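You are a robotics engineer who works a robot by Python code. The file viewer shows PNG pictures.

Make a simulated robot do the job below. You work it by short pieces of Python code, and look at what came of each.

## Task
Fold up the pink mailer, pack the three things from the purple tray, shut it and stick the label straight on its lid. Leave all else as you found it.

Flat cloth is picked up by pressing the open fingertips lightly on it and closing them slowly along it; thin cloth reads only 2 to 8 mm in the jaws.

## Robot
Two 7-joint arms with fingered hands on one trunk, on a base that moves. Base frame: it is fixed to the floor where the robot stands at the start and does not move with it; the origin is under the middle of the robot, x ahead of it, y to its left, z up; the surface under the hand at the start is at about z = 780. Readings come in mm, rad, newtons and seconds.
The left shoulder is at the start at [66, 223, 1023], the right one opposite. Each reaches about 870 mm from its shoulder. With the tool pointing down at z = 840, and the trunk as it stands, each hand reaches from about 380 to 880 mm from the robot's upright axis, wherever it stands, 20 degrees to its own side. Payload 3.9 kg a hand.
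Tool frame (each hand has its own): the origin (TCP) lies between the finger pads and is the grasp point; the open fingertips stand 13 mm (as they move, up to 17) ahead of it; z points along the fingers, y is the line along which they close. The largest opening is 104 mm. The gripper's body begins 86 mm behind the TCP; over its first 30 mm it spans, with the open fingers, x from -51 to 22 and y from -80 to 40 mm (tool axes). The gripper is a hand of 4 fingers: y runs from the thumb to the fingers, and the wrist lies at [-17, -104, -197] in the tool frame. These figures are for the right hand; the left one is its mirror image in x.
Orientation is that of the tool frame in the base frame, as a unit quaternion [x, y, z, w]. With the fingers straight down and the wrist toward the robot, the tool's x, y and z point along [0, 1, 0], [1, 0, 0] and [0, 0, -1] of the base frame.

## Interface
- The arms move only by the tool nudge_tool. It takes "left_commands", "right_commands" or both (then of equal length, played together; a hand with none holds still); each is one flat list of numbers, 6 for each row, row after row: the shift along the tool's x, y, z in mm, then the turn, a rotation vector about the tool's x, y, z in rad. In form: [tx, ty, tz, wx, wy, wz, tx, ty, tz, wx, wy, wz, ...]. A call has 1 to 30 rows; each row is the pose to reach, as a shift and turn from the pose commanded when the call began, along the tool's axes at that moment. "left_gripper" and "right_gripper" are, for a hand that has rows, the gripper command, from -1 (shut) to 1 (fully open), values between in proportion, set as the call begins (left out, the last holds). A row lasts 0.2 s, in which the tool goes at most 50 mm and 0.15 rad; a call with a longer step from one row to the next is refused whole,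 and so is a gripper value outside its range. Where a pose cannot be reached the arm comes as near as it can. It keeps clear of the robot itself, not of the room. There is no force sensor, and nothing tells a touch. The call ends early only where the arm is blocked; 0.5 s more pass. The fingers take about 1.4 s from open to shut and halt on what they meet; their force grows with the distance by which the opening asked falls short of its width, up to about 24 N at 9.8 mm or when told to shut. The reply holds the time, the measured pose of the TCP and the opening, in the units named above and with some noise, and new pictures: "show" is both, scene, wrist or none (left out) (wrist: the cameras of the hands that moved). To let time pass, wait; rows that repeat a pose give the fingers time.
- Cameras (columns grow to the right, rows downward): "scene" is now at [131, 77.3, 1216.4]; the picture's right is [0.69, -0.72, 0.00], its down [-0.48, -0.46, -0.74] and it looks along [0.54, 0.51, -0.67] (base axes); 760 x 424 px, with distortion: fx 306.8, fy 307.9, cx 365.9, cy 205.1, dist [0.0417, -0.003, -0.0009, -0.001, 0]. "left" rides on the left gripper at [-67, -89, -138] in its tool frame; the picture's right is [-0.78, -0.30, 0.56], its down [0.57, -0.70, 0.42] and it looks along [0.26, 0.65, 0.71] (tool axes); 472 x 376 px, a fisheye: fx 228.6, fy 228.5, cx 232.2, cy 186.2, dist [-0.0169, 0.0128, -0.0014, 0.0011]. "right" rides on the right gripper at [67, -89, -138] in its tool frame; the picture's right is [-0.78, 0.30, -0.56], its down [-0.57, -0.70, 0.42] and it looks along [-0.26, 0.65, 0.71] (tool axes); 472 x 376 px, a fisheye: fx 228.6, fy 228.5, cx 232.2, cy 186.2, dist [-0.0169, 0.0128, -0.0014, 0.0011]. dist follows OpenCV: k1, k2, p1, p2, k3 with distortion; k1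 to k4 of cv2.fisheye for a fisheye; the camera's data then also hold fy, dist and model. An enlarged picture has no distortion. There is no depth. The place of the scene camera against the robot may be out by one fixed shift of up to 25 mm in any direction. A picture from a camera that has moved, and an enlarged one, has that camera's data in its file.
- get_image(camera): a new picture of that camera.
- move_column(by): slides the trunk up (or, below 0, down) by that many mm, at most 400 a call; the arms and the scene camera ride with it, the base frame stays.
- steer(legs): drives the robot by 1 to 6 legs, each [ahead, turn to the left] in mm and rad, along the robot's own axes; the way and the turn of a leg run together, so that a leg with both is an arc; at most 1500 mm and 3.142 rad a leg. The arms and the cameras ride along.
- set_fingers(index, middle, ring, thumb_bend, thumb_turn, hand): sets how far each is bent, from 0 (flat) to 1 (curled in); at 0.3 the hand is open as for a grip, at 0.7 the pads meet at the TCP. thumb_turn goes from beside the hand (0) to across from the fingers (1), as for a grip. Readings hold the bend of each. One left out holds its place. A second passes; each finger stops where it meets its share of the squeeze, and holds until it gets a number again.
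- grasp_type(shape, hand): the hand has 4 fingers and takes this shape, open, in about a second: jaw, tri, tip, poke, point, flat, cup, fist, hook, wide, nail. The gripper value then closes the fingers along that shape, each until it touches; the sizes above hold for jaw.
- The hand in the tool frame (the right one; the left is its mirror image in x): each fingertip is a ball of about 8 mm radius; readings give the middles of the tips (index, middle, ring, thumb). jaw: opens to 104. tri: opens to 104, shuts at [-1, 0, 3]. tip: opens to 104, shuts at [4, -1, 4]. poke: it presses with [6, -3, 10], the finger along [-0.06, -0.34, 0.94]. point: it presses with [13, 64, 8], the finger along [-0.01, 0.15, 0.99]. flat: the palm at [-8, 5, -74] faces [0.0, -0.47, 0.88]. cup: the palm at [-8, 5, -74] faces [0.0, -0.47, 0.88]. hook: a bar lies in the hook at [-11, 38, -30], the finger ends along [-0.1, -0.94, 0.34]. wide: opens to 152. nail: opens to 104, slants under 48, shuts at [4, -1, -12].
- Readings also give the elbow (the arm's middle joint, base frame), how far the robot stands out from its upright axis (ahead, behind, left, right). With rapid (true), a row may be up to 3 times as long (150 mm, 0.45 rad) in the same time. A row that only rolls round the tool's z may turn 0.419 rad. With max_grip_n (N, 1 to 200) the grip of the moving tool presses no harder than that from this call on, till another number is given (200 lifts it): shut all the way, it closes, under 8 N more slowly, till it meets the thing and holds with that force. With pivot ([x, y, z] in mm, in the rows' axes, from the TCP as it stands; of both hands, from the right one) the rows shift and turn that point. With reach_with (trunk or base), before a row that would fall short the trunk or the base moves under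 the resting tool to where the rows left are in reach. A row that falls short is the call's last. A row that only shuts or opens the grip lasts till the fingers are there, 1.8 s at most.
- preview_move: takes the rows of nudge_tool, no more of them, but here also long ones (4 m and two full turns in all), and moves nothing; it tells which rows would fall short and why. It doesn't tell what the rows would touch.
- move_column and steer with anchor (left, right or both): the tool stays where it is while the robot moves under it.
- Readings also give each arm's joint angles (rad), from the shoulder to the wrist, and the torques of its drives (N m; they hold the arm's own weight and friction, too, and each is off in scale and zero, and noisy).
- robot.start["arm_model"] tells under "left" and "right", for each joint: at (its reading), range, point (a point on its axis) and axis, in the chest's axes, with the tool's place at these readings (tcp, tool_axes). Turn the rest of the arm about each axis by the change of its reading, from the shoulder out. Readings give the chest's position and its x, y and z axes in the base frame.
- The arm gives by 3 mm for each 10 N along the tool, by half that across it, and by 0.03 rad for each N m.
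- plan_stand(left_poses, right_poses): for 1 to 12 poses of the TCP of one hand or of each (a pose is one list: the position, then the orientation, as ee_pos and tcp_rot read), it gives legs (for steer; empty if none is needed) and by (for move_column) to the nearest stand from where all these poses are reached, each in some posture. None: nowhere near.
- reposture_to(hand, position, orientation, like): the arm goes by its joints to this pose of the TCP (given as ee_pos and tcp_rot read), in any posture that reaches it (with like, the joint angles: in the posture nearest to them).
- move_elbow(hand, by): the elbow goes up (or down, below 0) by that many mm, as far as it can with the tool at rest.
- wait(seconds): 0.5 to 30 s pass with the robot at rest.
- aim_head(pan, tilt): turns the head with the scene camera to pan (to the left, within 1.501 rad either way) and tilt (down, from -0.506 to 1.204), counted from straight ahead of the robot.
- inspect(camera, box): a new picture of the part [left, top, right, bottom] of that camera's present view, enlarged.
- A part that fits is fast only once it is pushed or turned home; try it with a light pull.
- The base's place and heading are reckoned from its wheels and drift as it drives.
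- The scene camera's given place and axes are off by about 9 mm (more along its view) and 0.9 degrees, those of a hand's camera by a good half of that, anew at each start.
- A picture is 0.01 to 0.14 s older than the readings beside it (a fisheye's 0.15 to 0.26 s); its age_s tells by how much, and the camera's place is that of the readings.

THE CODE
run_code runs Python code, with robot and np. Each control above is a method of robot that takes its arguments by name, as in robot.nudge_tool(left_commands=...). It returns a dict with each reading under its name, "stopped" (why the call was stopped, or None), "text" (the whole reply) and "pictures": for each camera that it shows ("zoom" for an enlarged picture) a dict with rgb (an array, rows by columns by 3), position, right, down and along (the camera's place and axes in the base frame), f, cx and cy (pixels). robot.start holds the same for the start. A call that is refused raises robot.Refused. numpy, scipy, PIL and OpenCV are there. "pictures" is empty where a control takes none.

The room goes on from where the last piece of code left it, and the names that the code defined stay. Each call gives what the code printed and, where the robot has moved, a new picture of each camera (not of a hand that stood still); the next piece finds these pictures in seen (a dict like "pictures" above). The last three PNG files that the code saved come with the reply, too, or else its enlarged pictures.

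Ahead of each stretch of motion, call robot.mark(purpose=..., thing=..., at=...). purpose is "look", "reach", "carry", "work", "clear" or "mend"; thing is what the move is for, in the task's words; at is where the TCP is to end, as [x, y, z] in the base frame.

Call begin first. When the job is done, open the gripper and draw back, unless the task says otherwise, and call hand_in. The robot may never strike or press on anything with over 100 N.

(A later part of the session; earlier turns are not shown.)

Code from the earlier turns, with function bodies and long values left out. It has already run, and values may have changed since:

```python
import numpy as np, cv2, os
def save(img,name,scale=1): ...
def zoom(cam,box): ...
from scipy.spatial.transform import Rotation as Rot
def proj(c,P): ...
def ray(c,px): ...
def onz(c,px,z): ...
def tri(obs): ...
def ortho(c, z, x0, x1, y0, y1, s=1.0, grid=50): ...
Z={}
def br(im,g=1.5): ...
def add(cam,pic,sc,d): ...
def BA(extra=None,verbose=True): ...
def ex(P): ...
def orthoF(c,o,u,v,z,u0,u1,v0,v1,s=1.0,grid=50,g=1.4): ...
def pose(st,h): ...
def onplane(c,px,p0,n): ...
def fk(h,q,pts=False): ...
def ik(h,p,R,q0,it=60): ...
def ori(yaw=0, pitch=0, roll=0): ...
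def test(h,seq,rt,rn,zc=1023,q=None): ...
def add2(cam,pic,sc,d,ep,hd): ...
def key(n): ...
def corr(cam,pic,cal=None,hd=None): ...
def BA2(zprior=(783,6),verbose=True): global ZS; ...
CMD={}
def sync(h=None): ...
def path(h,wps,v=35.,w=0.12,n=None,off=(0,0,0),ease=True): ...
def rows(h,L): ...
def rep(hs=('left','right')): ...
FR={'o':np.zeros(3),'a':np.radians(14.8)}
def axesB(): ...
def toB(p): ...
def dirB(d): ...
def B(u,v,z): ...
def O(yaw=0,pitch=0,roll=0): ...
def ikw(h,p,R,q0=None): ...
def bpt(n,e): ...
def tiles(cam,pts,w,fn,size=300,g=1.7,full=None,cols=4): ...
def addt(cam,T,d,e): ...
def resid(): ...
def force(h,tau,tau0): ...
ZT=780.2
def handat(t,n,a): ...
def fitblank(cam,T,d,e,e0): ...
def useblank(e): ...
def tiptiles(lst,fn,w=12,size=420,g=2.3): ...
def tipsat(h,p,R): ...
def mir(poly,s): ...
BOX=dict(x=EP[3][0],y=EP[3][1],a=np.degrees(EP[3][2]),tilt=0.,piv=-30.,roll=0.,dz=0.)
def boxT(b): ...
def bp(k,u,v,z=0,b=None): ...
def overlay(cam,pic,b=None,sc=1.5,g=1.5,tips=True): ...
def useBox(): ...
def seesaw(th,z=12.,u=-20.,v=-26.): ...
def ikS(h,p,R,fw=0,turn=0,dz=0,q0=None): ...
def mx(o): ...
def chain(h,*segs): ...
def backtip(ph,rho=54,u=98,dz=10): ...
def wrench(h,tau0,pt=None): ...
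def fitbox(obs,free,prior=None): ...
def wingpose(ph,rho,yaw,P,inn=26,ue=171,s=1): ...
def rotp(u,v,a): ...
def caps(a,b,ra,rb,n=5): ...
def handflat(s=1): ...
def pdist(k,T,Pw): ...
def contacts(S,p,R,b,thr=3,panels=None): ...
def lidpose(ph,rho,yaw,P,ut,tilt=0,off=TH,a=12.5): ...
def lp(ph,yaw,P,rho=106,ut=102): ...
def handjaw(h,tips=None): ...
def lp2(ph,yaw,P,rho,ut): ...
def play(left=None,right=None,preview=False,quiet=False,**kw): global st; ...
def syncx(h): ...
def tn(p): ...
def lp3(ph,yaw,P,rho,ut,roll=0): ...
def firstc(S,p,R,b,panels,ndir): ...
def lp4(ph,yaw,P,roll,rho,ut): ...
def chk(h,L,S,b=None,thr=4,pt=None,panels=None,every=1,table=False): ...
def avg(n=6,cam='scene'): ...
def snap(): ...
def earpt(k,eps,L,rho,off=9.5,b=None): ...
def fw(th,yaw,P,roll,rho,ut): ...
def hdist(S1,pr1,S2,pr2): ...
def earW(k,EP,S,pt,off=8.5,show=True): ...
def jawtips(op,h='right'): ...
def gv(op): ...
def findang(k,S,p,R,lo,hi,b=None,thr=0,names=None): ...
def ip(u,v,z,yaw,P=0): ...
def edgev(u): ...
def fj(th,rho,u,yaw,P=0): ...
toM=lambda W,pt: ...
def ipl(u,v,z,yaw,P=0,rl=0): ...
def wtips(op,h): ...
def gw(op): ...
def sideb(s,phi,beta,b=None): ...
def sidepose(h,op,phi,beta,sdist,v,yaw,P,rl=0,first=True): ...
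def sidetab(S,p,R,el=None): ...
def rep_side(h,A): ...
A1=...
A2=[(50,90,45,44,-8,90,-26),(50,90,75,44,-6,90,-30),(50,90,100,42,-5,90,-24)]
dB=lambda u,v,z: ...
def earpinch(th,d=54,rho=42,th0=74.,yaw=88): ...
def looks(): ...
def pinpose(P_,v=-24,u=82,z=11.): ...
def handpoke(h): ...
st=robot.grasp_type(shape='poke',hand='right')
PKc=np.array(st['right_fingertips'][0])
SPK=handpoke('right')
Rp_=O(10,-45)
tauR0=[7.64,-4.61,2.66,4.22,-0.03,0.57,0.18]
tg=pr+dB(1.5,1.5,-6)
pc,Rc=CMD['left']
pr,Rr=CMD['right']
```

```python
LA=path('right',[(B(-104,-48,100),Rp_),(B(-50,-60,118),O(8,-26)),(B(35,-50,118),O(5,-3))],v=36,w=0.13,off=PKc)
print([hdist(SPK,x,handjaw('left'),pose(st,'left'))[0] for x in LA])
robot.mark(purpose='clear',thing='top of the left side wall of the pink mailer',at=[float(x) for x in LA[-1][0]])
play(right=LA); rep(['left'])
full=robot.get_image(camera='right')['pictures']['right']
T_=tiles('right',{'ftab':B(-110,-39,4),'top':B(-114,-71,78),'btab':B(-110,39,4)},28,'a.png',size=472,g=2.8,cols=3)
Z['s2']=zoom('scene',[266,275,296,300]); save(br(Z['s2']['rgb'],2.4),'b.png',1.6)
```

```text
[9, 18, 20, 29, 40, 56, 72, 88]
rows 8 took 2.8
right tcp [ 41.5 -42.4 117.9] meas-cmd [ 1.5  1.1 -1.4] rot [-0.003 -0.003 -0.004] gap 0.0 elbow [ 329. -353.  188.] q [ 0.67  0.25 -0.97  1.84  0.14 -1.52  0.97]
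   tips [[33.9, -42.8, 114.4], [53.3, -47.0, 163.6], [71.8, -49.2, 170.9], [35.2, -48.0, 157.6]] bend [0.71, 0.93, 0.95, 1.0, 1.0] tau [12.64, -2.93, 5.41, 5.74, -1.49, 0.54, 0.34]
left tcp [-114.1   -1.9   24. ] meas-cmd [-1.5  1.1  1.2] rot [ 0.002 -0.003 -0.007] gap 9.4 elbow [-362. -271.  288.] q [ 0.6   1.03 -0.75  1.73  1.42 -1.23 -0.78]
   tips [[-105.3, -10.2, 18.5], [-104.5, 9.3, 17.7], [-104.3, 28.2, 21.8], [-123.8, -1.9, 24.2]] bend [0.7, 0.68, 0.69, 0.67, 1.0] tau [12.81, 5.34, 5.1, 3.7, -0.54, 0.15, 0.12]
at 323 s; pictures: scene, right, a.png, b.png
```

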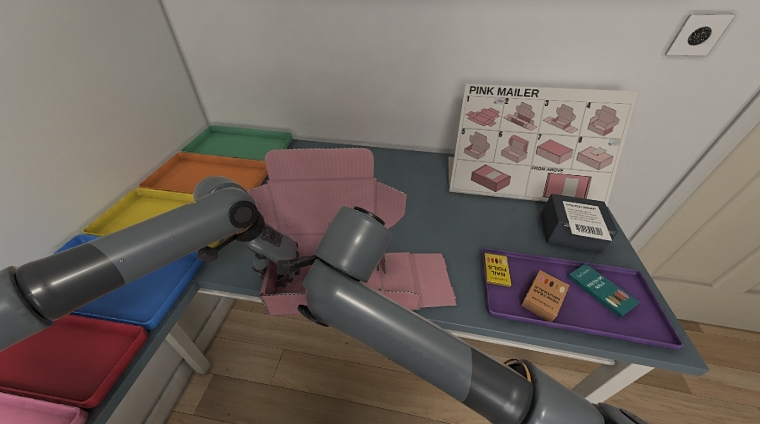

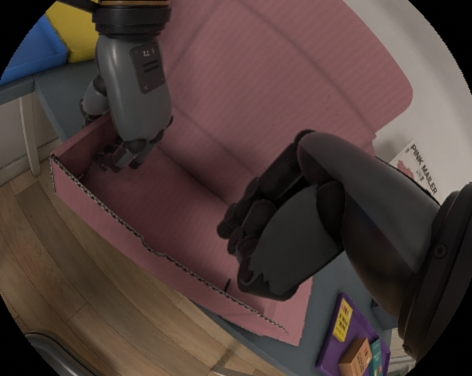

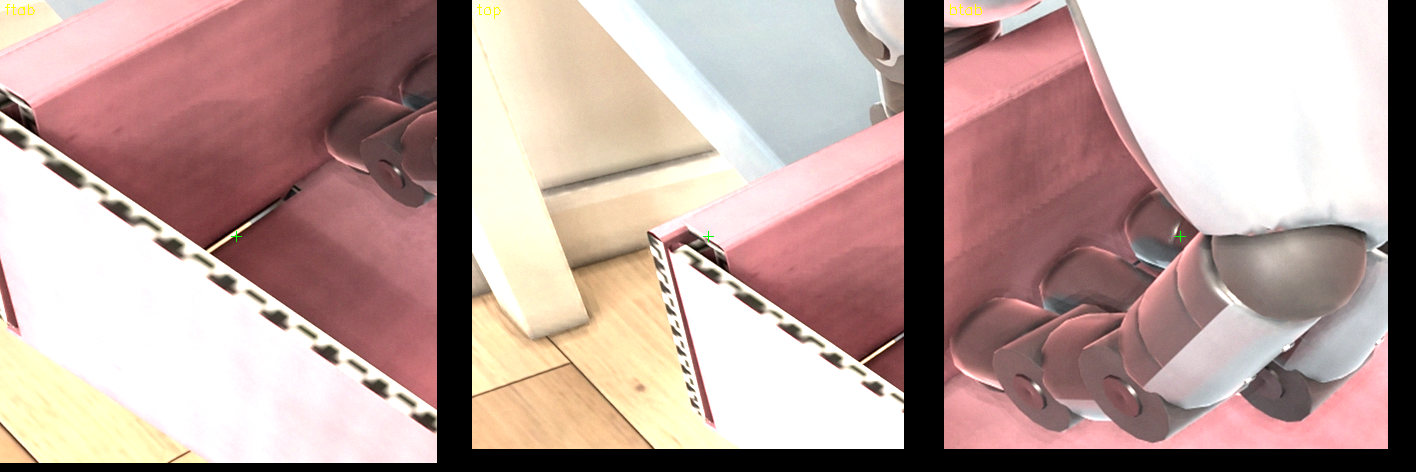

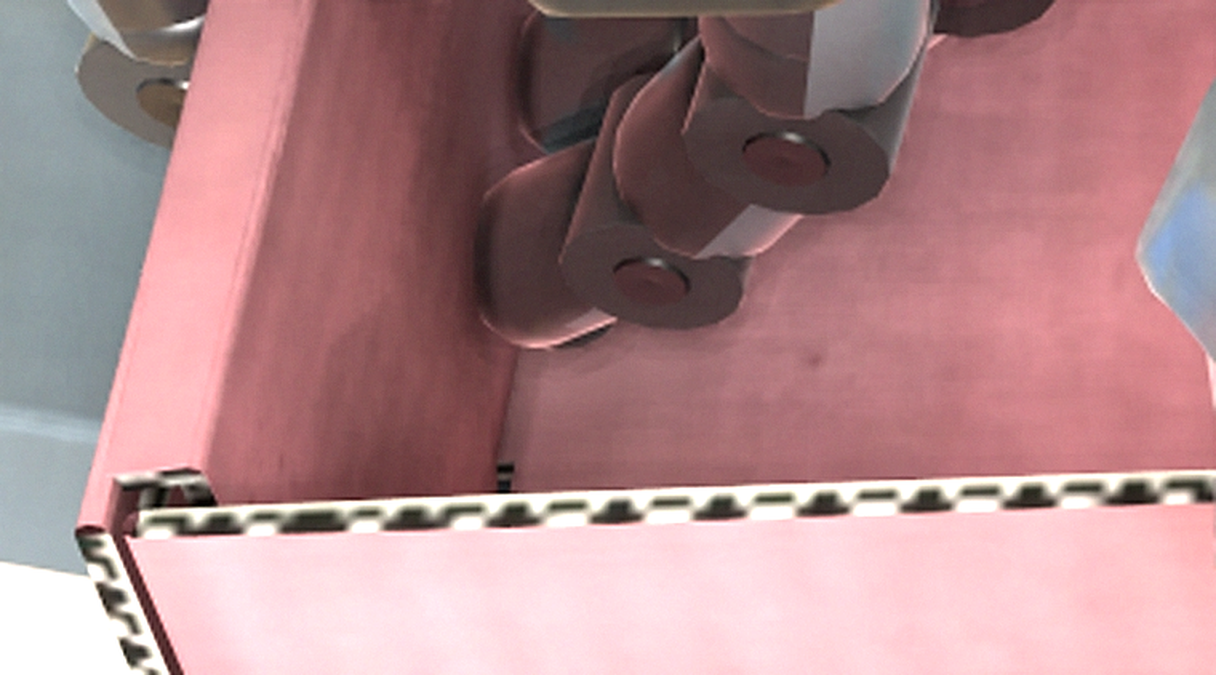

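```python
c_=corr('right',full); q_=proj(c_,B(-110,-32,4)); print(q_)
Z['r1']=zoom('right',[int(q_[0]-14),int(q_[1]-14),int(q_[0]+14),int(q_[1]+14)]); save(br(Z['r1']['rgb'],3.4),'a.png',2)
```

```text
[ 84.616 173.832]
at 323 s; pictures: a.png
```

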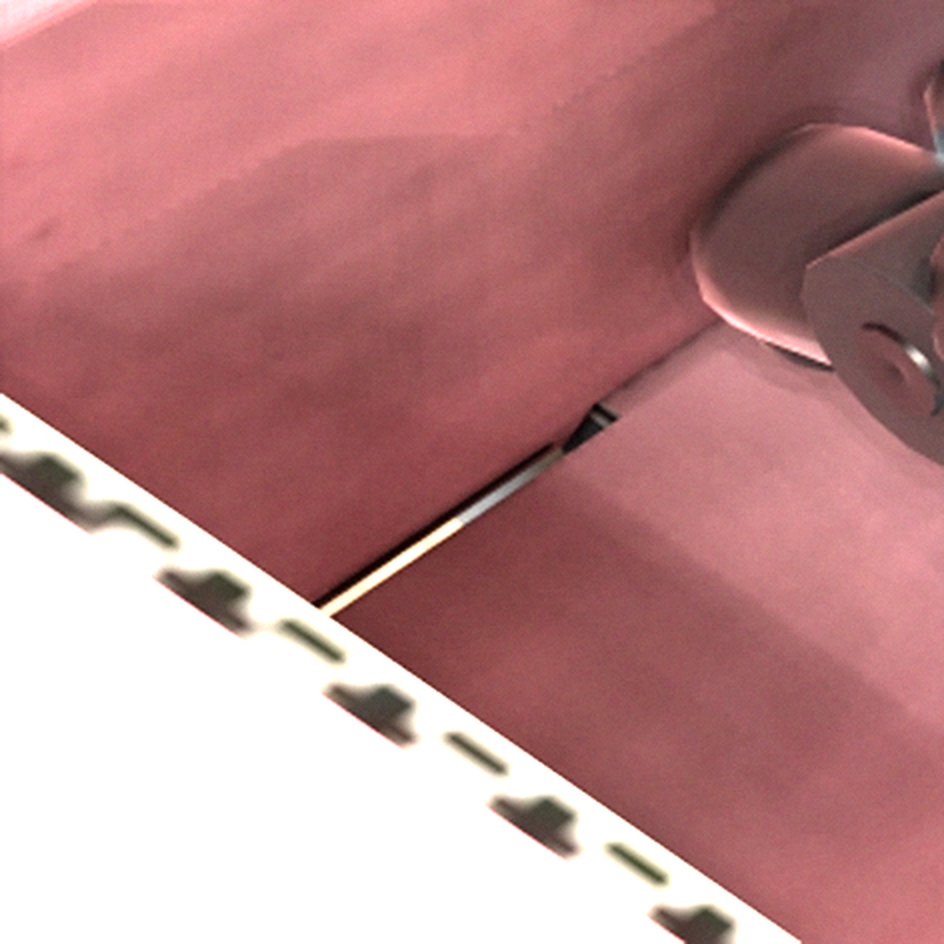

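```python
BOX.update(tL=83.,iL=97.,oL=90.,F=90.5)
print(tn([BOX['x'],BOX['y'],0]))
pcen=B(-114,-2,0); da=-11.1
Rz=Rot.from_euler('z',da,degrees=True).as_matrix()
BOXs=dict(BOX); FRs=dict(FR)
o_new=pcen+Rz@(B(0,0,0)-pcen)
BOX.update(x=o_new[0],y=o_new[1],a=BOX['a']+da); useBox()
print(tn(o_new),[round(edgev(u_),1) for u_ in (-118,112,215,269)])
BOX.update(eFR=85.,eBR=85.,wR=0.)
AR=[(152,-8,0,16,-52,-8,-27),(152,8,3,17,-52,-6,-21),(152,25,8,18,-51,0,-11),(152,42,12,20,-48,10,-1),(152,56,16,24,-44,25,7),(152,68,20,30,-36,45,9),(152,79,25,36,-25,68,4),(152,88,30,42,-12,86,-8)]
_=rep_side('right',AR)
BOX.clear(); BOX.update(BOXs); useBox()
print(A1,A2)
```

```text
[-386.07   362.176]
[-383.06   340.328] [np.float64(-23.2), np.float64(-28.4), np.float64(-30.7), np.float64(-31.9)]
(152, -8, 0) idx [209 -52 -48] th [ 203 -201 -127] e0 [-0.2  0.5 -1.   1.7 -1.2 -1.   1.8] el [ 468 -499  131] tab 13 oh 280 ('middle', 'iR', [234, -75, -11]) {}
(152, 8, 3) idx [222 -52 -19] th [ 220 -208  -82] e0 [-0.2  0.5 -0.9  1.9 -0.9 -1.   1.5] el [ 482 -519  140] tab 13 oh 284 ('middle', 'iR', [245, -78, -7]) {'index-iR': 4.4}
(152, 25, 8) idx [226 -51  16] th [ 241 -215  -19] e0 [-0.2  0.6 -0.9  2.2 -0.5 -1.1  1.1] el [ 500 -516  149] tab 15 oh 281 ('index', 'iR', [235, -77, -9]) {'middle-iR': 5.2}
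(152, 42, 12) idx [215 -48  55] th [ 259 -211   49] e0 [-0.2  0.5 -0.7  2.3 -0.1 -1.3  0.7] el [ 492 -489  141] tab 46 oh 265 ('index', 'iR', [251, -68, -13]) {}
(152, 56, 16) idx [188 -44  87] th [ 272 -189  105] e0 [ 0.2  0.8 -0.7  2.4  0.4 -1.5  0.7] el [ 550 -386  192] tab 77 oh 235 ('index', 'iR', [263, -57, -13]) {}
(152, 68, 20) idx [160 -36 108] th [ 288 -143  131] e0 [ 0.6  1.  -0.8  2.3  0.9 -1.2  0.5] el [ 586 -316  281] tab 97 oh 206 ('index', 'iR', [229, -36, -12]) {}
(152, 79, 25) idx [134 -25 120] th [295 -74 129] e0 [ 0.7  1.1 -0.9  2.1  1.3 -1.  -0.1] el [ 580 -286  310] tab 110 oh 181 ('index', 'iR', [235, -25, -11]) {}
(152, 88, 30) idx [110 -12 126] th [276  -9 100] e0 [ 0.7  0.9 -0.8  1.8  1.6 -1.1 -0.7] el [ 547 -269  278] tab 91 oh 157 ('middle', 'iR', [239, 13, -12]) {'index-iR': 0.4, 'ring-iR': 5.6}
[(152, -8, 0, 16, -52, -8, -27), (152, 8, 3, 17, -52, -6, -21), (152, 25, 8, 18, -51, 0, -11), (152, 42, 12, 20, -48, 10, -1), (152, 56, 16, 24, -44, 25, 7), (152, 68, 20, 30, -36, 45, 9), (152, 79, 25, 36, -25, 68, 4), (152, 88, 30, 42, -12, 86, -8)] [(50, 90, 45, 44, -8, 90, -26), (50, 90, 75, 44, -6, 90, -30), (50, 90, 100, 42, -5, 90, -24)]
at 323 s; pictures: none, as the robot has not moved
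```

```python
pc,Rc=CMD['left']; pl,_=pose(st,'left'); Rz=Rot.from_euler('z',da,degrees=True).as_matrix()
LLa=path('left',[(pc+np.array([0,0,1.0]),Rz@Rc)],n=6)
pcen=np.array([pl[0],pl[1],ZT]); o_new=pcen+Rz@(B(0,0,0)-pcen)
BOX.update(x=o_new[0],y=o_new[1],a=BOX['a']+da); useBox()
Rw=O(5,-45)
LRa=path('right',[(B(158,30,150),Rw)],n=6,off=PKc)
chk('right',LRa,SPK,thr=15,pt=PKc)
robot.mark(purpose='carry',thing='pink mailer',at=[float(x) for x in LLa[-1][0]])
play(left=LLa,right=LRa)
Z['z2']=zoom('scene',[230,150,450,345]); save(overlay('scene',Z['z2'],sc=2),'c.png')
Z['r2']=zoom('right',[60,40,400,376]); save(overlay('right',Z['r2'],sc=2,g=2.2),'a.png')
```

```text
0 [ 57 -14 122] e0 q4 1.92 el [ 425 -246  212] {}
1 [ 77  -5 128] e0 q4 1.97 el [ 441 -267  197] {}
2 [100   5 134] e0 q4 1.98 el [ 441 -311  165] {}
3 [122  14 140] e0 q4 1.97 el [ 439 -352  143] {}
4 [142  23 146] e0 q4 1.96 el [ 443 -379  135] {}
5 [158  30 150] e0 q4 1.93 el [ 449 -394  132] {}
rows 6 took 1.6
left tcp [-112.1   -0.8   24.2] meas-cmd [0.3 1.8 0.4] rot [0.005 0.003 0.002] gap 8.2 elbow [-298. -304.  286.] q [ 0.63  1.01 -0.77  1.69  1.47 -1.29 -0.97]
   tips [[-101.3, -9.0, 17.4], [-103.1, 11.0, 18.5], [-105.2, 29.8, 22.4], [-123.3, -2.6, 24.8]] bend [0.68, 0.69, 0.71, 0.68, 1.0] tau [14.47, 5.82, 5.37, 4.25, -0.65, -0.07, -0.1]
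right tcp [162.8  34.  155.2] meas-cmd [-0.4 -0.1  0.2] rot [ 0.001 -0.004 -0.003] gap 0.0 elbow [ 497. -335.  178.] q [ 0.39  0.61 -1.02  1.96 -0.77 -1.09  1.47]
   tips [[155.0, 35.9, 152.8], [177.0, 0.3, 185.4], [195.9, -5.8, 188.3], [158.6, 3.1, 181.2]] bend [0.71, 0.93, 0.95, 1.0, 1.0] tau [9.83, -0.1, 4.54, 5.57, -1.24, 0.11, 0.26]
at 325 s; pictures: scene, right, left, c.png, a.png
```

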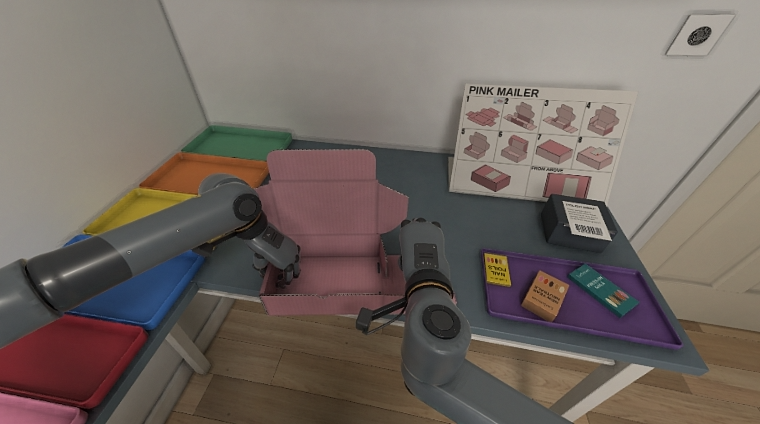

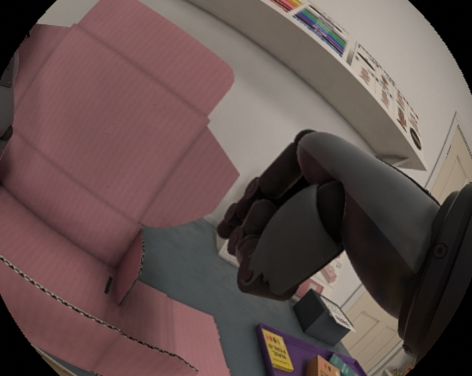

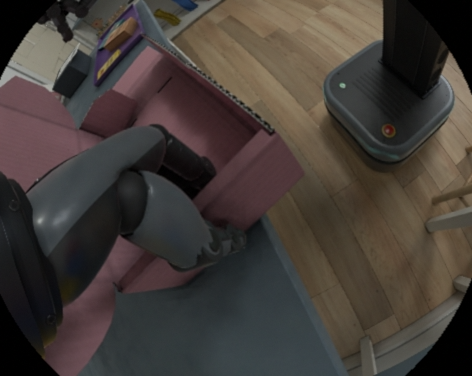

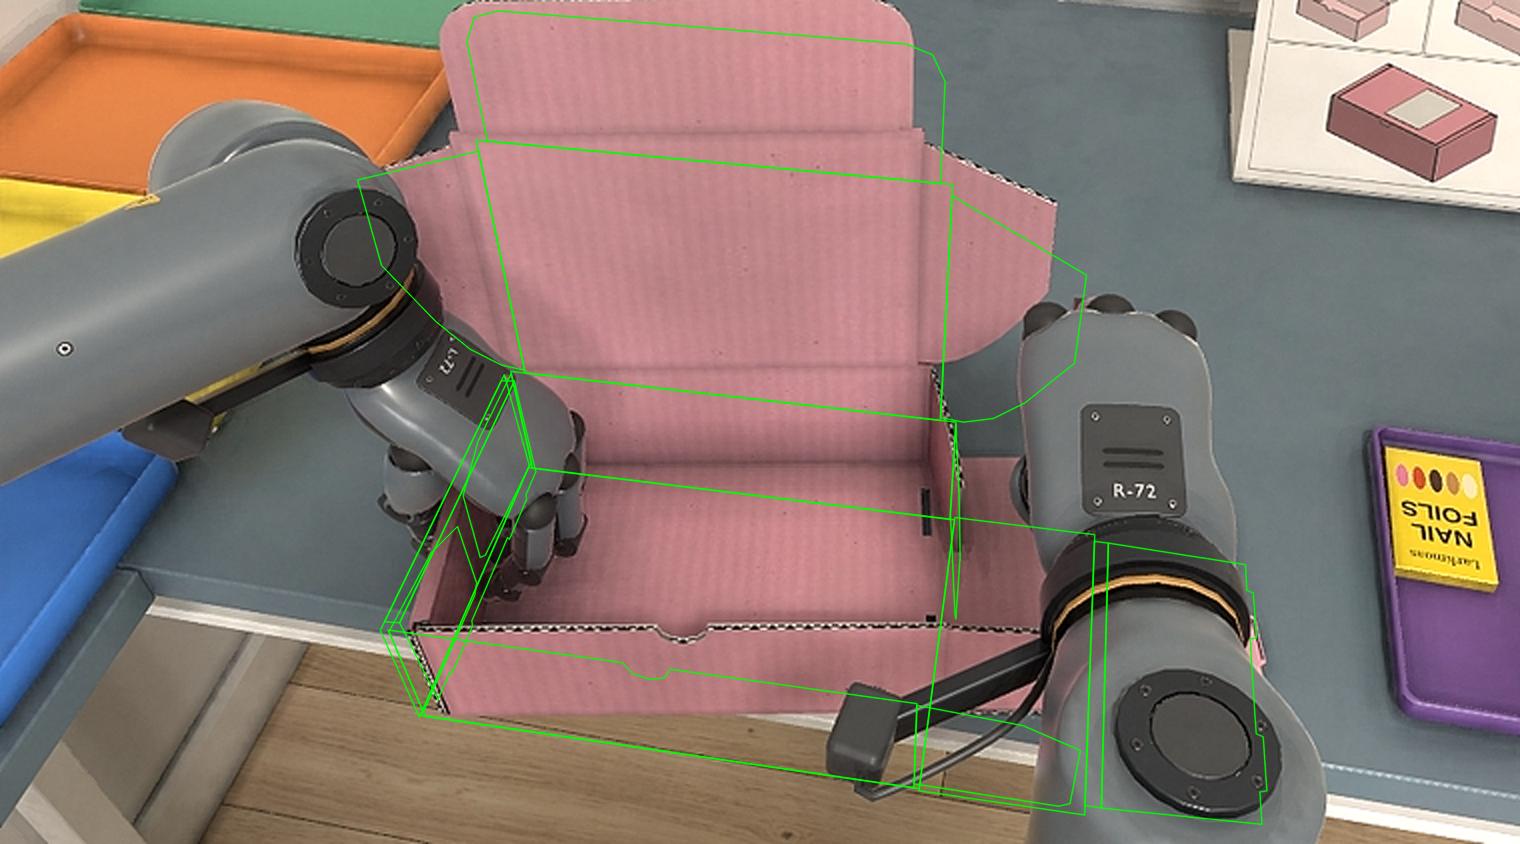

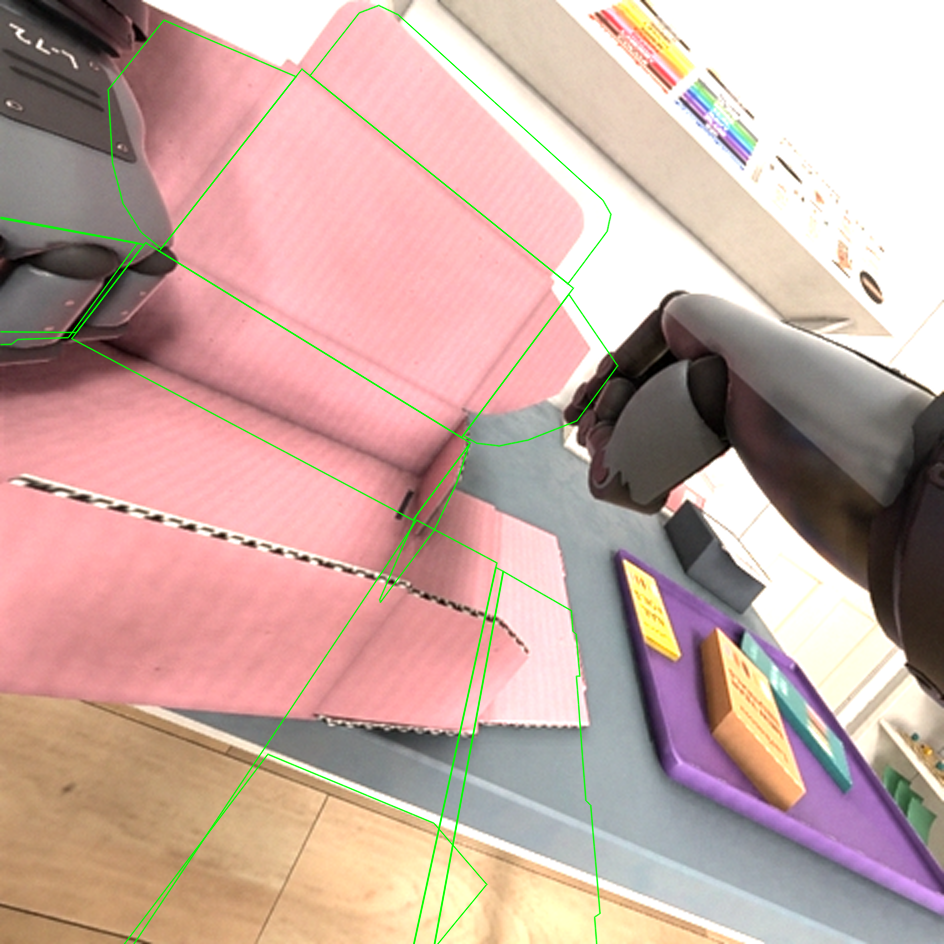

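```python
BOX.update(x=251.,y=461.,a=25.)
obs=[('scene',Z['z2'],2,{('lid',-107.8,292):(450,132),('lid',107.8,292):(923,128),('wR',171,263.5,-1.5):(1056,203),('lid',107.8,148):(919,362),('F',-115.6,-74.3,-3):(450,714),('F',-115.6,-146.4,-1.5):(418,628),('F',115.6,-146.4,-1.5):(944,627),('floor',111.6,25):(927,534),('floor',111.6,53):(925,489),('floor',111.6,-25):(931,616)}),
('right',Z['r2'],2,{('eFR',184.6,-128.4,-1.5):(528,652),('iR',268.9,-67.8):(590,724),('iR',268.9,68.6):(556,535),('wR',171,263.5):(588,349),('lid',107.8,292):(554,272),('eBR',184.6,83,-1.5):(418,535)})]
fitbox(obs,['x','y','a','F','Bk','lid','wR','eBR','eFR']); useBox(); rep()
print([round(edgev(u_),1) for u_ in (-118,112,215,269)])
save(overlay('scene',Z['z2'],sc=2),'c.png')
```

```text
{'x': 253.6, 'y': 464.9, 'a': 25.5, 'F': 88.8, 'Bk': 87.6, 'lid': -1.4, 'wR': 19.8, 'eBR': 79.6, 'eFR': 2.5} origin in frame [-1.8 23. ] rms 1.56
left tcp [-112.7   -5.4   24.2] meas-cmd [0.6 1.8 0.4] rot [0.005 0.002 0.002] gap 8.2 elbow [-346. -274.  286.] q [ 0.63  1.01 -0.77  1.69  1.47 -1.29 -0.97]
   tips [[-103.4, -15.2, 17.4], [-101.9, 4.8, 18.5], [-100.9, 23.7, 22.4], [-124.1, -5.2, 24.8]] bend [0.68, 0.69, 0.71, 0.68, 1.0] tau [14.47, 5.82, 5.37, 4.25, -0.65, -0.07, -0.1]
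right tcp [164.1 -16.3 155.2] meas-cmd [-0.4  0.   0.2] rot [-0.    -0.004 -0.003] gap 0.0 elbow [ 433. -435.  178.] q [ 0.39  0.61 -1.02  1.96 -0.77 -1.09  1.47]
   tips [[156.7, -13.2, 152.8], [172.6, -51.9, 185.4], [190.2, -61.0, 188.3], [154.9, -46.1, 181.2]] bend [0.71, 0.93, 0.95, 1.0, 1.0] tau [9.83, -0.1, 4.54, 5.57, -1.24, 0.11, 0.26]
[np.float64(-27.2), np.float64(-71.0), np.float64(-90.6), np.float64(-100.9)]
at 325 s; pictures: c.png
```

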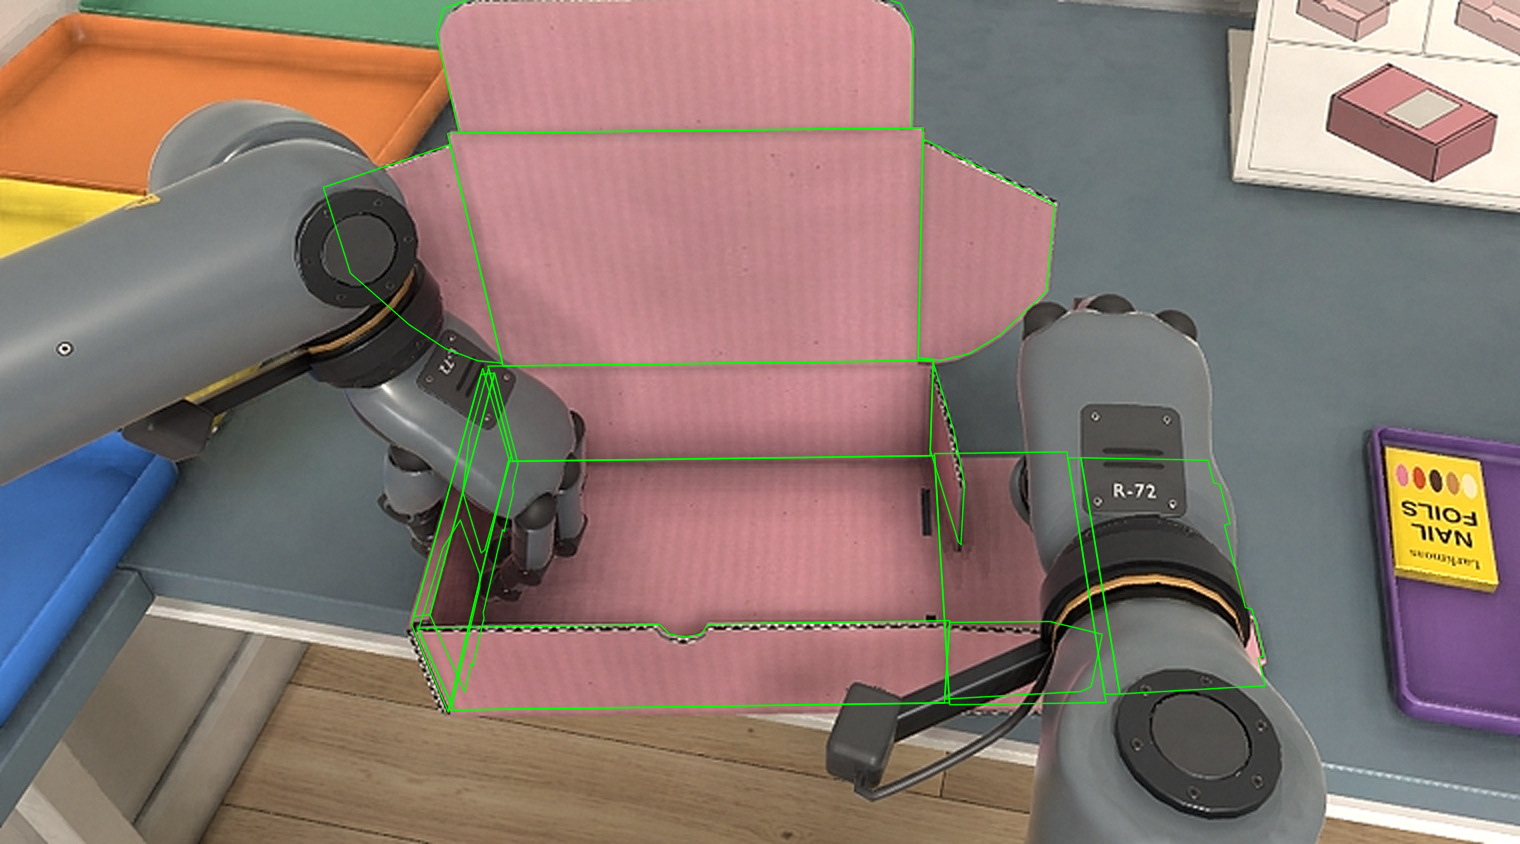

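```python
Rq=O(0,-10); pl,_=pose(st,'left'); pcen=np.array([pl[0],pl[1],ZT]); da=-9.8
def rotz(p,d): return pcen+Rot.from_euler('z',d,degrees=True).apply(p-pcen)
W=[(B(125,-35,120),O(0,-28)),(B(100,-50,85),O(0,-14)),(B(98,-56,59),Rq)]
W2=[(rotz(B(98,-69.5,59),d),O(d,-10)) for d in (da/2,da)]
LA=chain('right',(W,dict(v=34,w=0.13,off=PKc)),(W2,dict(n=5,off=PKc)))
chk('right',LA[:-4],SPK,thr=6,pt=PKc)
robot.mark(purpose='carry',thing='pink mailer',at=[float(x) for x in LA[-1][0]])
play(right=LA); rep(['left'])
o_new=rotz(B(0,0,0),da); BOX.update(x=o_new[0],y=o_new[1],a=BOX['a']+da); useBox()
Z['z2']=zoom('scene',[230,150,450,345]); save(overlay('scene',Z['z2'],sc=2),'c.png')
Z['r2']=zoom('right',[60,40,400,376]); save(overlay('right',Z['r2'],sc=2,g=2.2),'a.png')
```

```text
0 [149 -24 143] e0 q4 1.96 el [ 396 -462  146] {}
1 [136 -29 132] e0 q4 1.97 el [ 375 -464  137] {}
2 [123 -36 118] e0 q4 1.97 el [ 365 -454  136] {}
3 [107 -44 101] e0 q4 1.95 el [ 355 -438  139] {}
4 [100 -51  82] e0 q4 1.92 el [ 355 -425  144] {}
5 [ 98 -56  59] e0 q4 1.88 el [ 360 -421  148] {'thumb-F': -2.6, 'thumb-eFR': 4.9}
6 [ 97 -66  59] e0 q4 1.90 el [ 357 -428  143] {'index-F': 1.0, 'middle-F': 5.2, 'ring-eFR': 5.9, 'thumb-F': -0.6}
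rows 11 took 2.6
right tcp [ 89.8 -97.4  62.1] meas-cmd [-0.7  2.2  1.1] rot [ 0.002 -0.006 -0.006] gap 0.0 elbow [ 366. -417.  148.] q [ 0.42  0.35 -1.12  1.96 -0.27 -1.56  1.28]
   tips [[82.4, -95.4, 58.6], [98.8, -110.6, 106.8], [116.0, -118.4, 113.5], [81.3, -106.2, 100.8]] bend [0.71, 0.93, 0.95, 1.0, 1.0] tau [8.73, -2.65, 4.68, 7.35, -1.23, 0.26, 0.13]
left tcp [-113.9   -5.7   22.4] meas-cmd [-0.6  1.4 -1.4] rot [ 0.01   0.    -0.007] gap 9.2 elbow [-347. -275.  288.] q [ 0.63  1.01 -0.77  1.7   1.47 -1.29 -0.98]
   tips [[-106.4, -15.3, 18.0], [-102.7, 3.4, 17.2], [-99.7, 23.0, 20.1], [-124.8, -2.6, 23.2]] bend [0.7, 0.68, 0.7, 0.66, 1.0] tau [14.21, 5.71, 5.49, 3.87, -0.61, 0.1, 0.08]
at 328 s; pictures: scene, right, c.png, a.png
```

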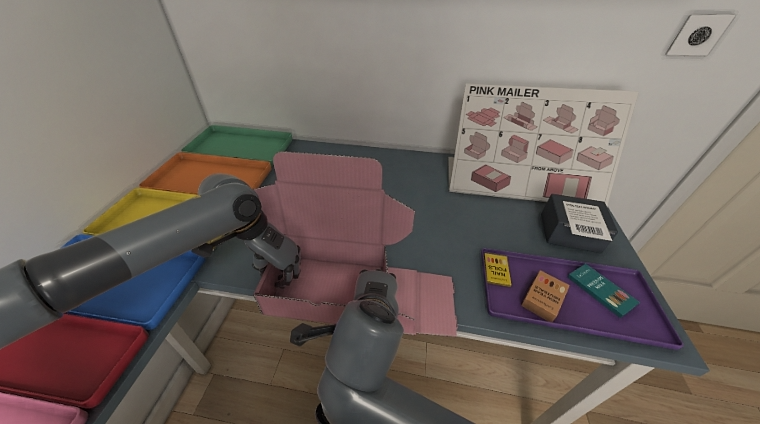

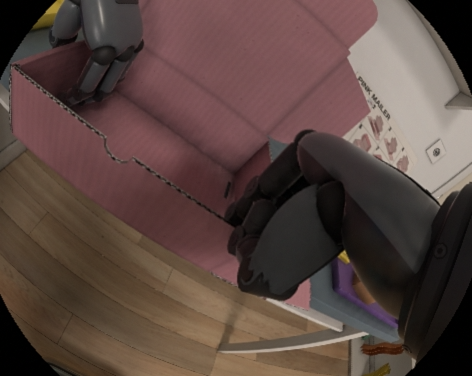

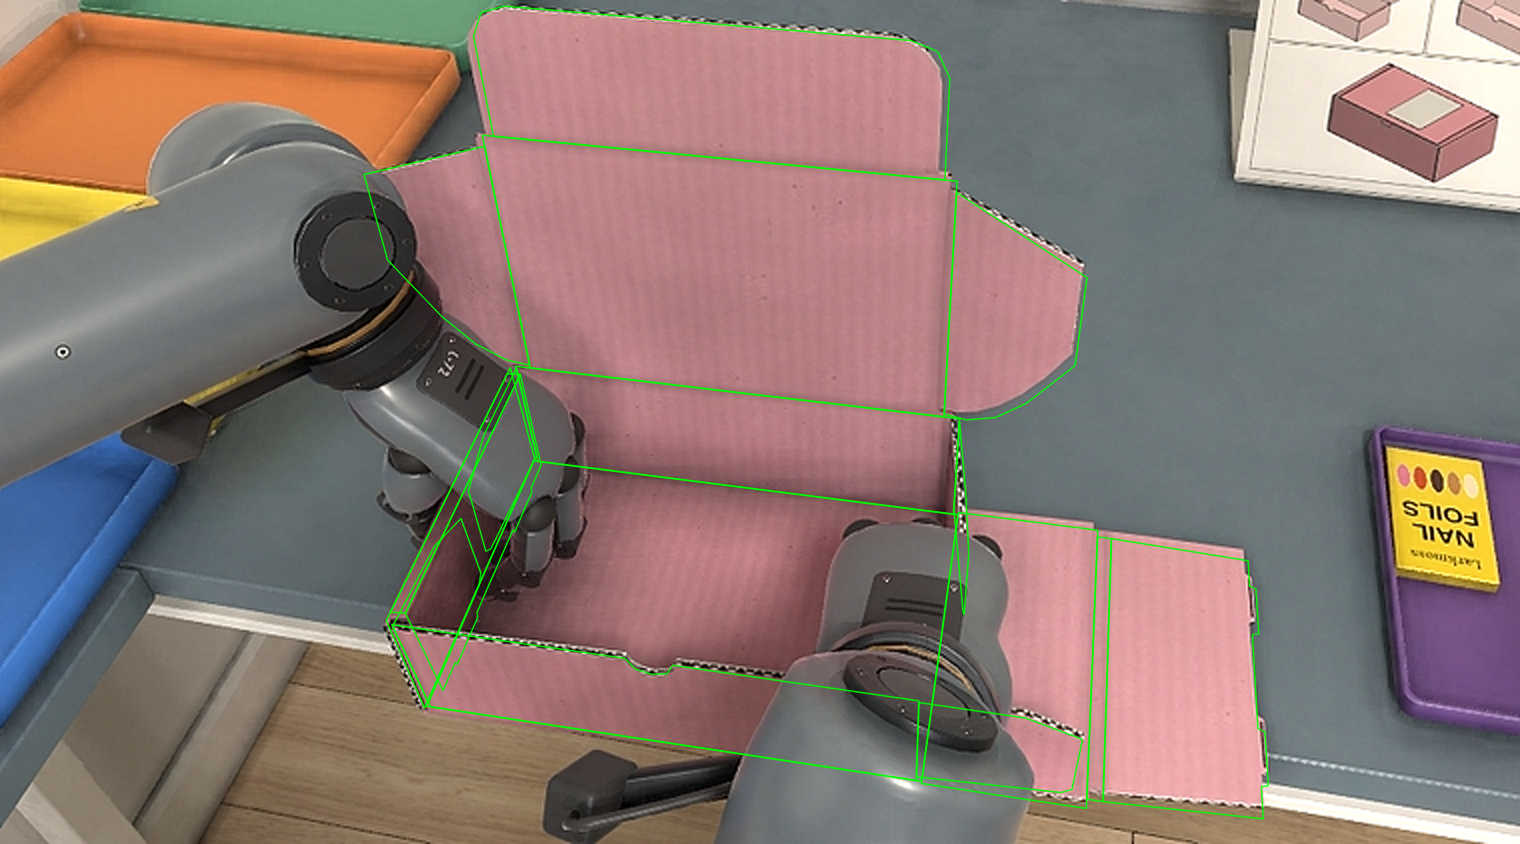

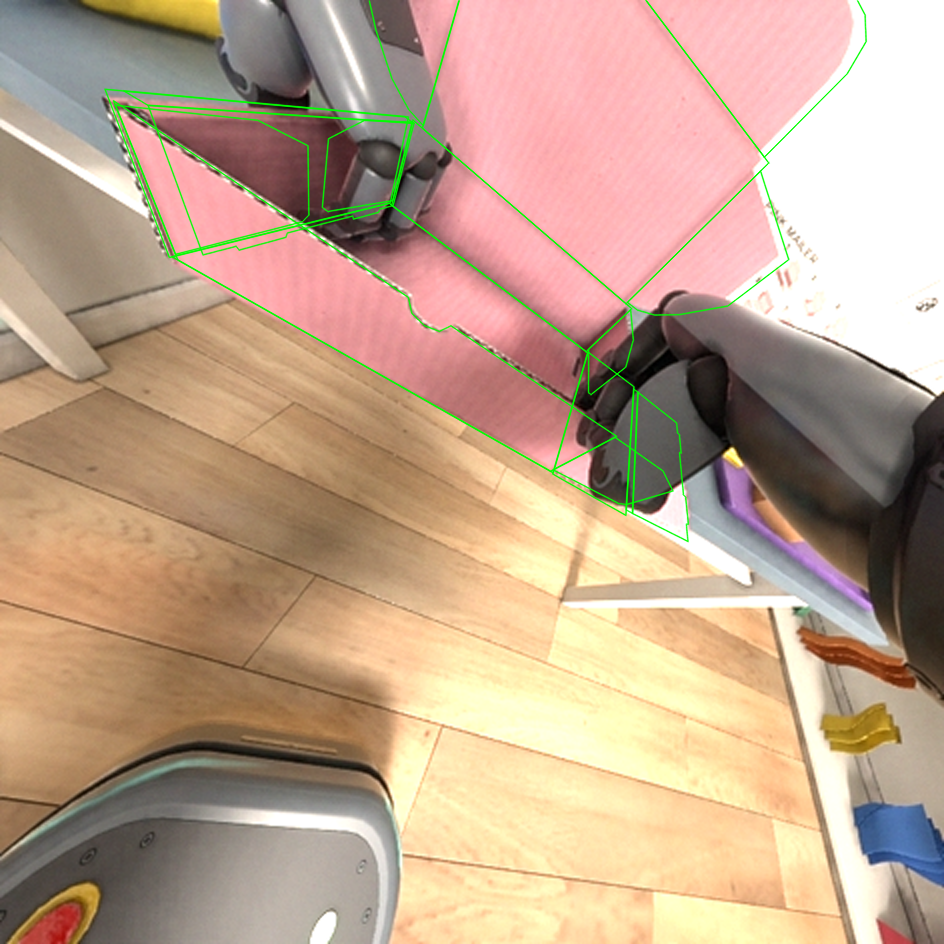

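```python
obs=[('scene',Z['z2'],2,{('lid',-107.8,292):(478,134),('lid',107.8,292):(952,174),('wR',171,263.5,-1.5):(1083,263),('lid',107.8,148):(942,411),('F',-115.6,-74.3,-3):(426,709),('F',-115.6,-146.4,-1.5):(394,626),('oR',191.8,75.8):(1093,522),('iR',268.9,68.6):(1243,549),('iR',268.9,-67.8):(1261,804),('eFR',184.6,-128.4,-1.5):(1082,736),('oR',191.8,-75.3):(1085,795)})]
fitbox(obs,['x','y','a','F','lid','wR']); useBox(); rep()
print([round(edgev(u_),1) for u_ in (-118,112,215,269)])
T80L=wtips(80,'left'); S80L=handjaw('left',T80L); RH_=O(-84,0)
LLa=chain('left',([(B(-112,-3,62),O(-88,8)),(B(-96,0,100),O(-86,3)),(B(-52,4,100),RH_),(B(-38,6,66),RH_),(B(-38,6,22),RH_)],dict(v=36,w=0.13)),([(B(-38,6,3),RH_)],dict(n=2,ease=False)))
chk('left',LLa,S80L,thr=6)
Rw=O(5,-45)
LRa=path('right',[(B(102,-58,92),O(0,-14)),(B(135,-15,135),O(3,-34)),(B(157,40,150),Rw)],n=len(LLa),off=PKc)
chk('right',LRa,SPK,thr=6,pt=PKc,every=2)
print([hdist(SPK,a_,S80L,b_)[0] for a_,b_ in zip(LRa,LLa)])
```

```text
{'x': 238.4, 'y': 459.2, 'a': 16.4, 'F': 87.9, 'lid': -1.3, 'wR': 17.7} origin in frame [-1.2  2.8] rms 0.75
left tcp [-112.7   -7.3   22.4] meas-cmd [-0.8  1.3 -1.4] rot [ 0.01   0.002 -0.007] gap 9.2 elbow [-300. -310.  288.] q [ 0.63  1.01 -0.77  1.7   1.47 -1.29 -0.98]
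   tips [[-103.9, -15.6, 18.0], [-103.2, 3.4, 17.2], [-103.3, 23.3, 20.1], [-124.0, -6.0, 23.2]] bend [0.7, 0.68, 0.7, 0.66, 1.0] tau [14.21, 5.71, 5.49, 3.87, -0.61, 0.1, 0.08]
right tcp [102.8 -65.7  62.1] meas-cmd [-1.   2.1  1.1] rot [ 0.003 -0.005 -0.006] gap 0.0 elbow [ 426. -337.  148.] q [ 0.42  0.35 -1.12  1.96 -0.27 -1.56  1.28]
   tips [[95.3, -64.9, 58.6], [113.9, -77.3, 106.8], [132.0, -82.3, 113.5], [95.8, -75.7, 100.8]] bend [0.71, 0.93, 0.95, 1.0, 1.0] tau [8.73, -2.65, 4.68, 7.35, -1.23, 0.26, 0.13]
[np.float64(-29.1), np.float64(-35.9), np.float64(-39.0), np.float64(-40.5)]
0 [-113   -5   47] e0 q4 1.70 el [-314 -310  318] {}
1 [-109   -2   78] e0 q4 1.72 el [-320 -315  325] {}
2 [-92   0 100] e0 q4 1.74 el [-320 -317  322] {}
3 [-55   4 100] e0 q4 1.77 el [-310 -309  309] {}
4 [-39   6  76] e0 q4 1.74 el [-300 -305  295] {}
5 [-38   6  46] e0 q4 1.69 el [-293 -306  280] {}
6 [-38   6  22] e0 q4 1.65 el [-286 -307  268] {'index-floor': 4.7, 'middle-floor': 3.9, 'thumb-floor': 5.5}
7 [-38   6  12] e0 q4 1.63 el [-283 -308  263] {'index-floor': -4.8, 'middle-floor': -5.6, 'ring-floor': -1.6, 'thumb-floor': -4.0}
8 [-38   6   3] e0 q4 1.61 el [-280 -308  258] {'index-floor': -5.7, 'middle-floor': -4.9, 'ring-floor': -8.5, 'thumb-floor': -8.5}
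0 [100 -66  76] e0 q4 1.95 el [ 383 -389  123] {'index-F': 2.8}
2 [107 -48 106] e0 q4 1.97 el [ 378 -400  120] {}
4 [126 -29 127] e0 q4 2.01 el [ 402 -410  120] {}
6 [143   2 141] e0 q4 1.97 el [ 428 -405  127] {}
8 [157  40 150] e0 q4 1.88 el [ 443 -391  135] {}
[140, 137, 126, 103, 103, 116, 132, 145, 158]
at 328 s; pictures: none, as the robot has not moved
```

```python
robot.mark(purpose='reach',thing='floor and right wing of the pink mailer',at=[float(x) for x in LRa[-1][0]])
play(left=LLa,right=LRa,left_gripper=gw(80))
LRb=path('right',[(B(157,100,150),Rw)],n=4,off=PKc)
robot.mark(purpose='work',thing='right wing of the pink mailer',at=[float(x) for x in LRb[-1][0]])
play(right=LRb,quiet=True)
Z['za']=zoom('scene',[230,150,450,345]); save(overlay('scene',Z['za'],sc=2),'b.png')
LRc=path('right',[(B(160,30,145),O(4,-38)),(B(160,-60,118),O(0,-20))],v=38,off=PKc)
robot.mark(purpose='reach',thing='front right ear of the pink mailer',at=[float(x) for x in LRc[-1][0]])
play(right=LRc); rep(['left'])
Z['z2']=zoom('scene',[230,150,450,345]); save(overlay('scene',Z['z2'],sc=2),'c.png')
Z['s2']=zoom('scene',[245,255,315,325]); save(br(Z['s2']['rgb'],2.2),'a.png',2)
```

```text
rows 9 took 3.0
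left tcp [-37.5   7.9  14.3] meas-cmd [ 0.5  1.9 11.3] rot [ 0.015 -0.013 -0.004] gap 77.9 elbow [-281. -310.  259.] q [ 0.59  0.89 -0.71  1.62  1.57 -1.13 -0.98]
   tips [[10.5, 1.8, 11.0], [7.2, 23.5, 12.1], [7.0, 46.7, 15.1], [-86.9, 3.3, 11.8]] bend [0.39, 0.41, 0.39, 0.4, 0.99] tau [4.9, 4.08, 0.15, -0.24, -1.48, -0.13, -0.22]
right tcp [162.8  45.4 155.6] meas-cmd [0.7 1.4 0.6] rot [-0.002 -0.    -0.001] gap 0.0 elbow [ 501. -322.  192.] q [ 0.48  0.64 -1.06  1.9  -0.7  -1.08  1.53]
   tips [[155.1, 47.3, 153.2], [177.3, 11.8, 185.8], [196.2, 5.8, 188.7], [159.0, 14.3, 181.3]] bend [0.71, 0.93, 0.95, 1.0, 1.0] tau [10.99, 0.78, 6.6, 6.11, -1.08, 0.02, 0.31]
rows 6 took 1.7
right tcp [164.4 -53.7 122. ] meas-cmd [-1.1  0.9  1. ] rot [ 0.002 -0.003 -0.001] gap 0.0 elbow [ 490. -341.  174.] q [ 0.41  0.59 -1.08  2.18 -0.32 -1.5   1.28]
   tips [[157.2, -52.6, 119.5], [175.8, -72.7, 164.0], [194.0, -78.4, 169.8], [157.8, -69.6, 158.3]] bend [0.71, 0.93, 0.95, 1.0, 1.0] tau [10.26, -0.28, 5.2, 5.74, -1.39, 0.16, 0.13]
left tcp [-39.4   8.2  14.2] meas-cmd [-1.4  2.2 11.2] rot [ 0.014 -0.005 -0.002] gap 80.9 elbow [-281. -306.  260.] q [ 0.6   0.89 -0.71  1.62  1.57 -1.13 -0.97]
   tips [[8.6, 2.1, 10.5], [7.1, 24.3, 12.0], [5.0, 47.0, 14.6], [-86.9, 3.8, 10.5]] bend [0.39, 0.4, 0.39, 0.39, 0.99] tau [5.65, 2.38, 0.46, 0.21, -0.85, 0.06, -0.17]
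at 334 s; pictures: scene, right, left, b.png, c.png, a.png
```

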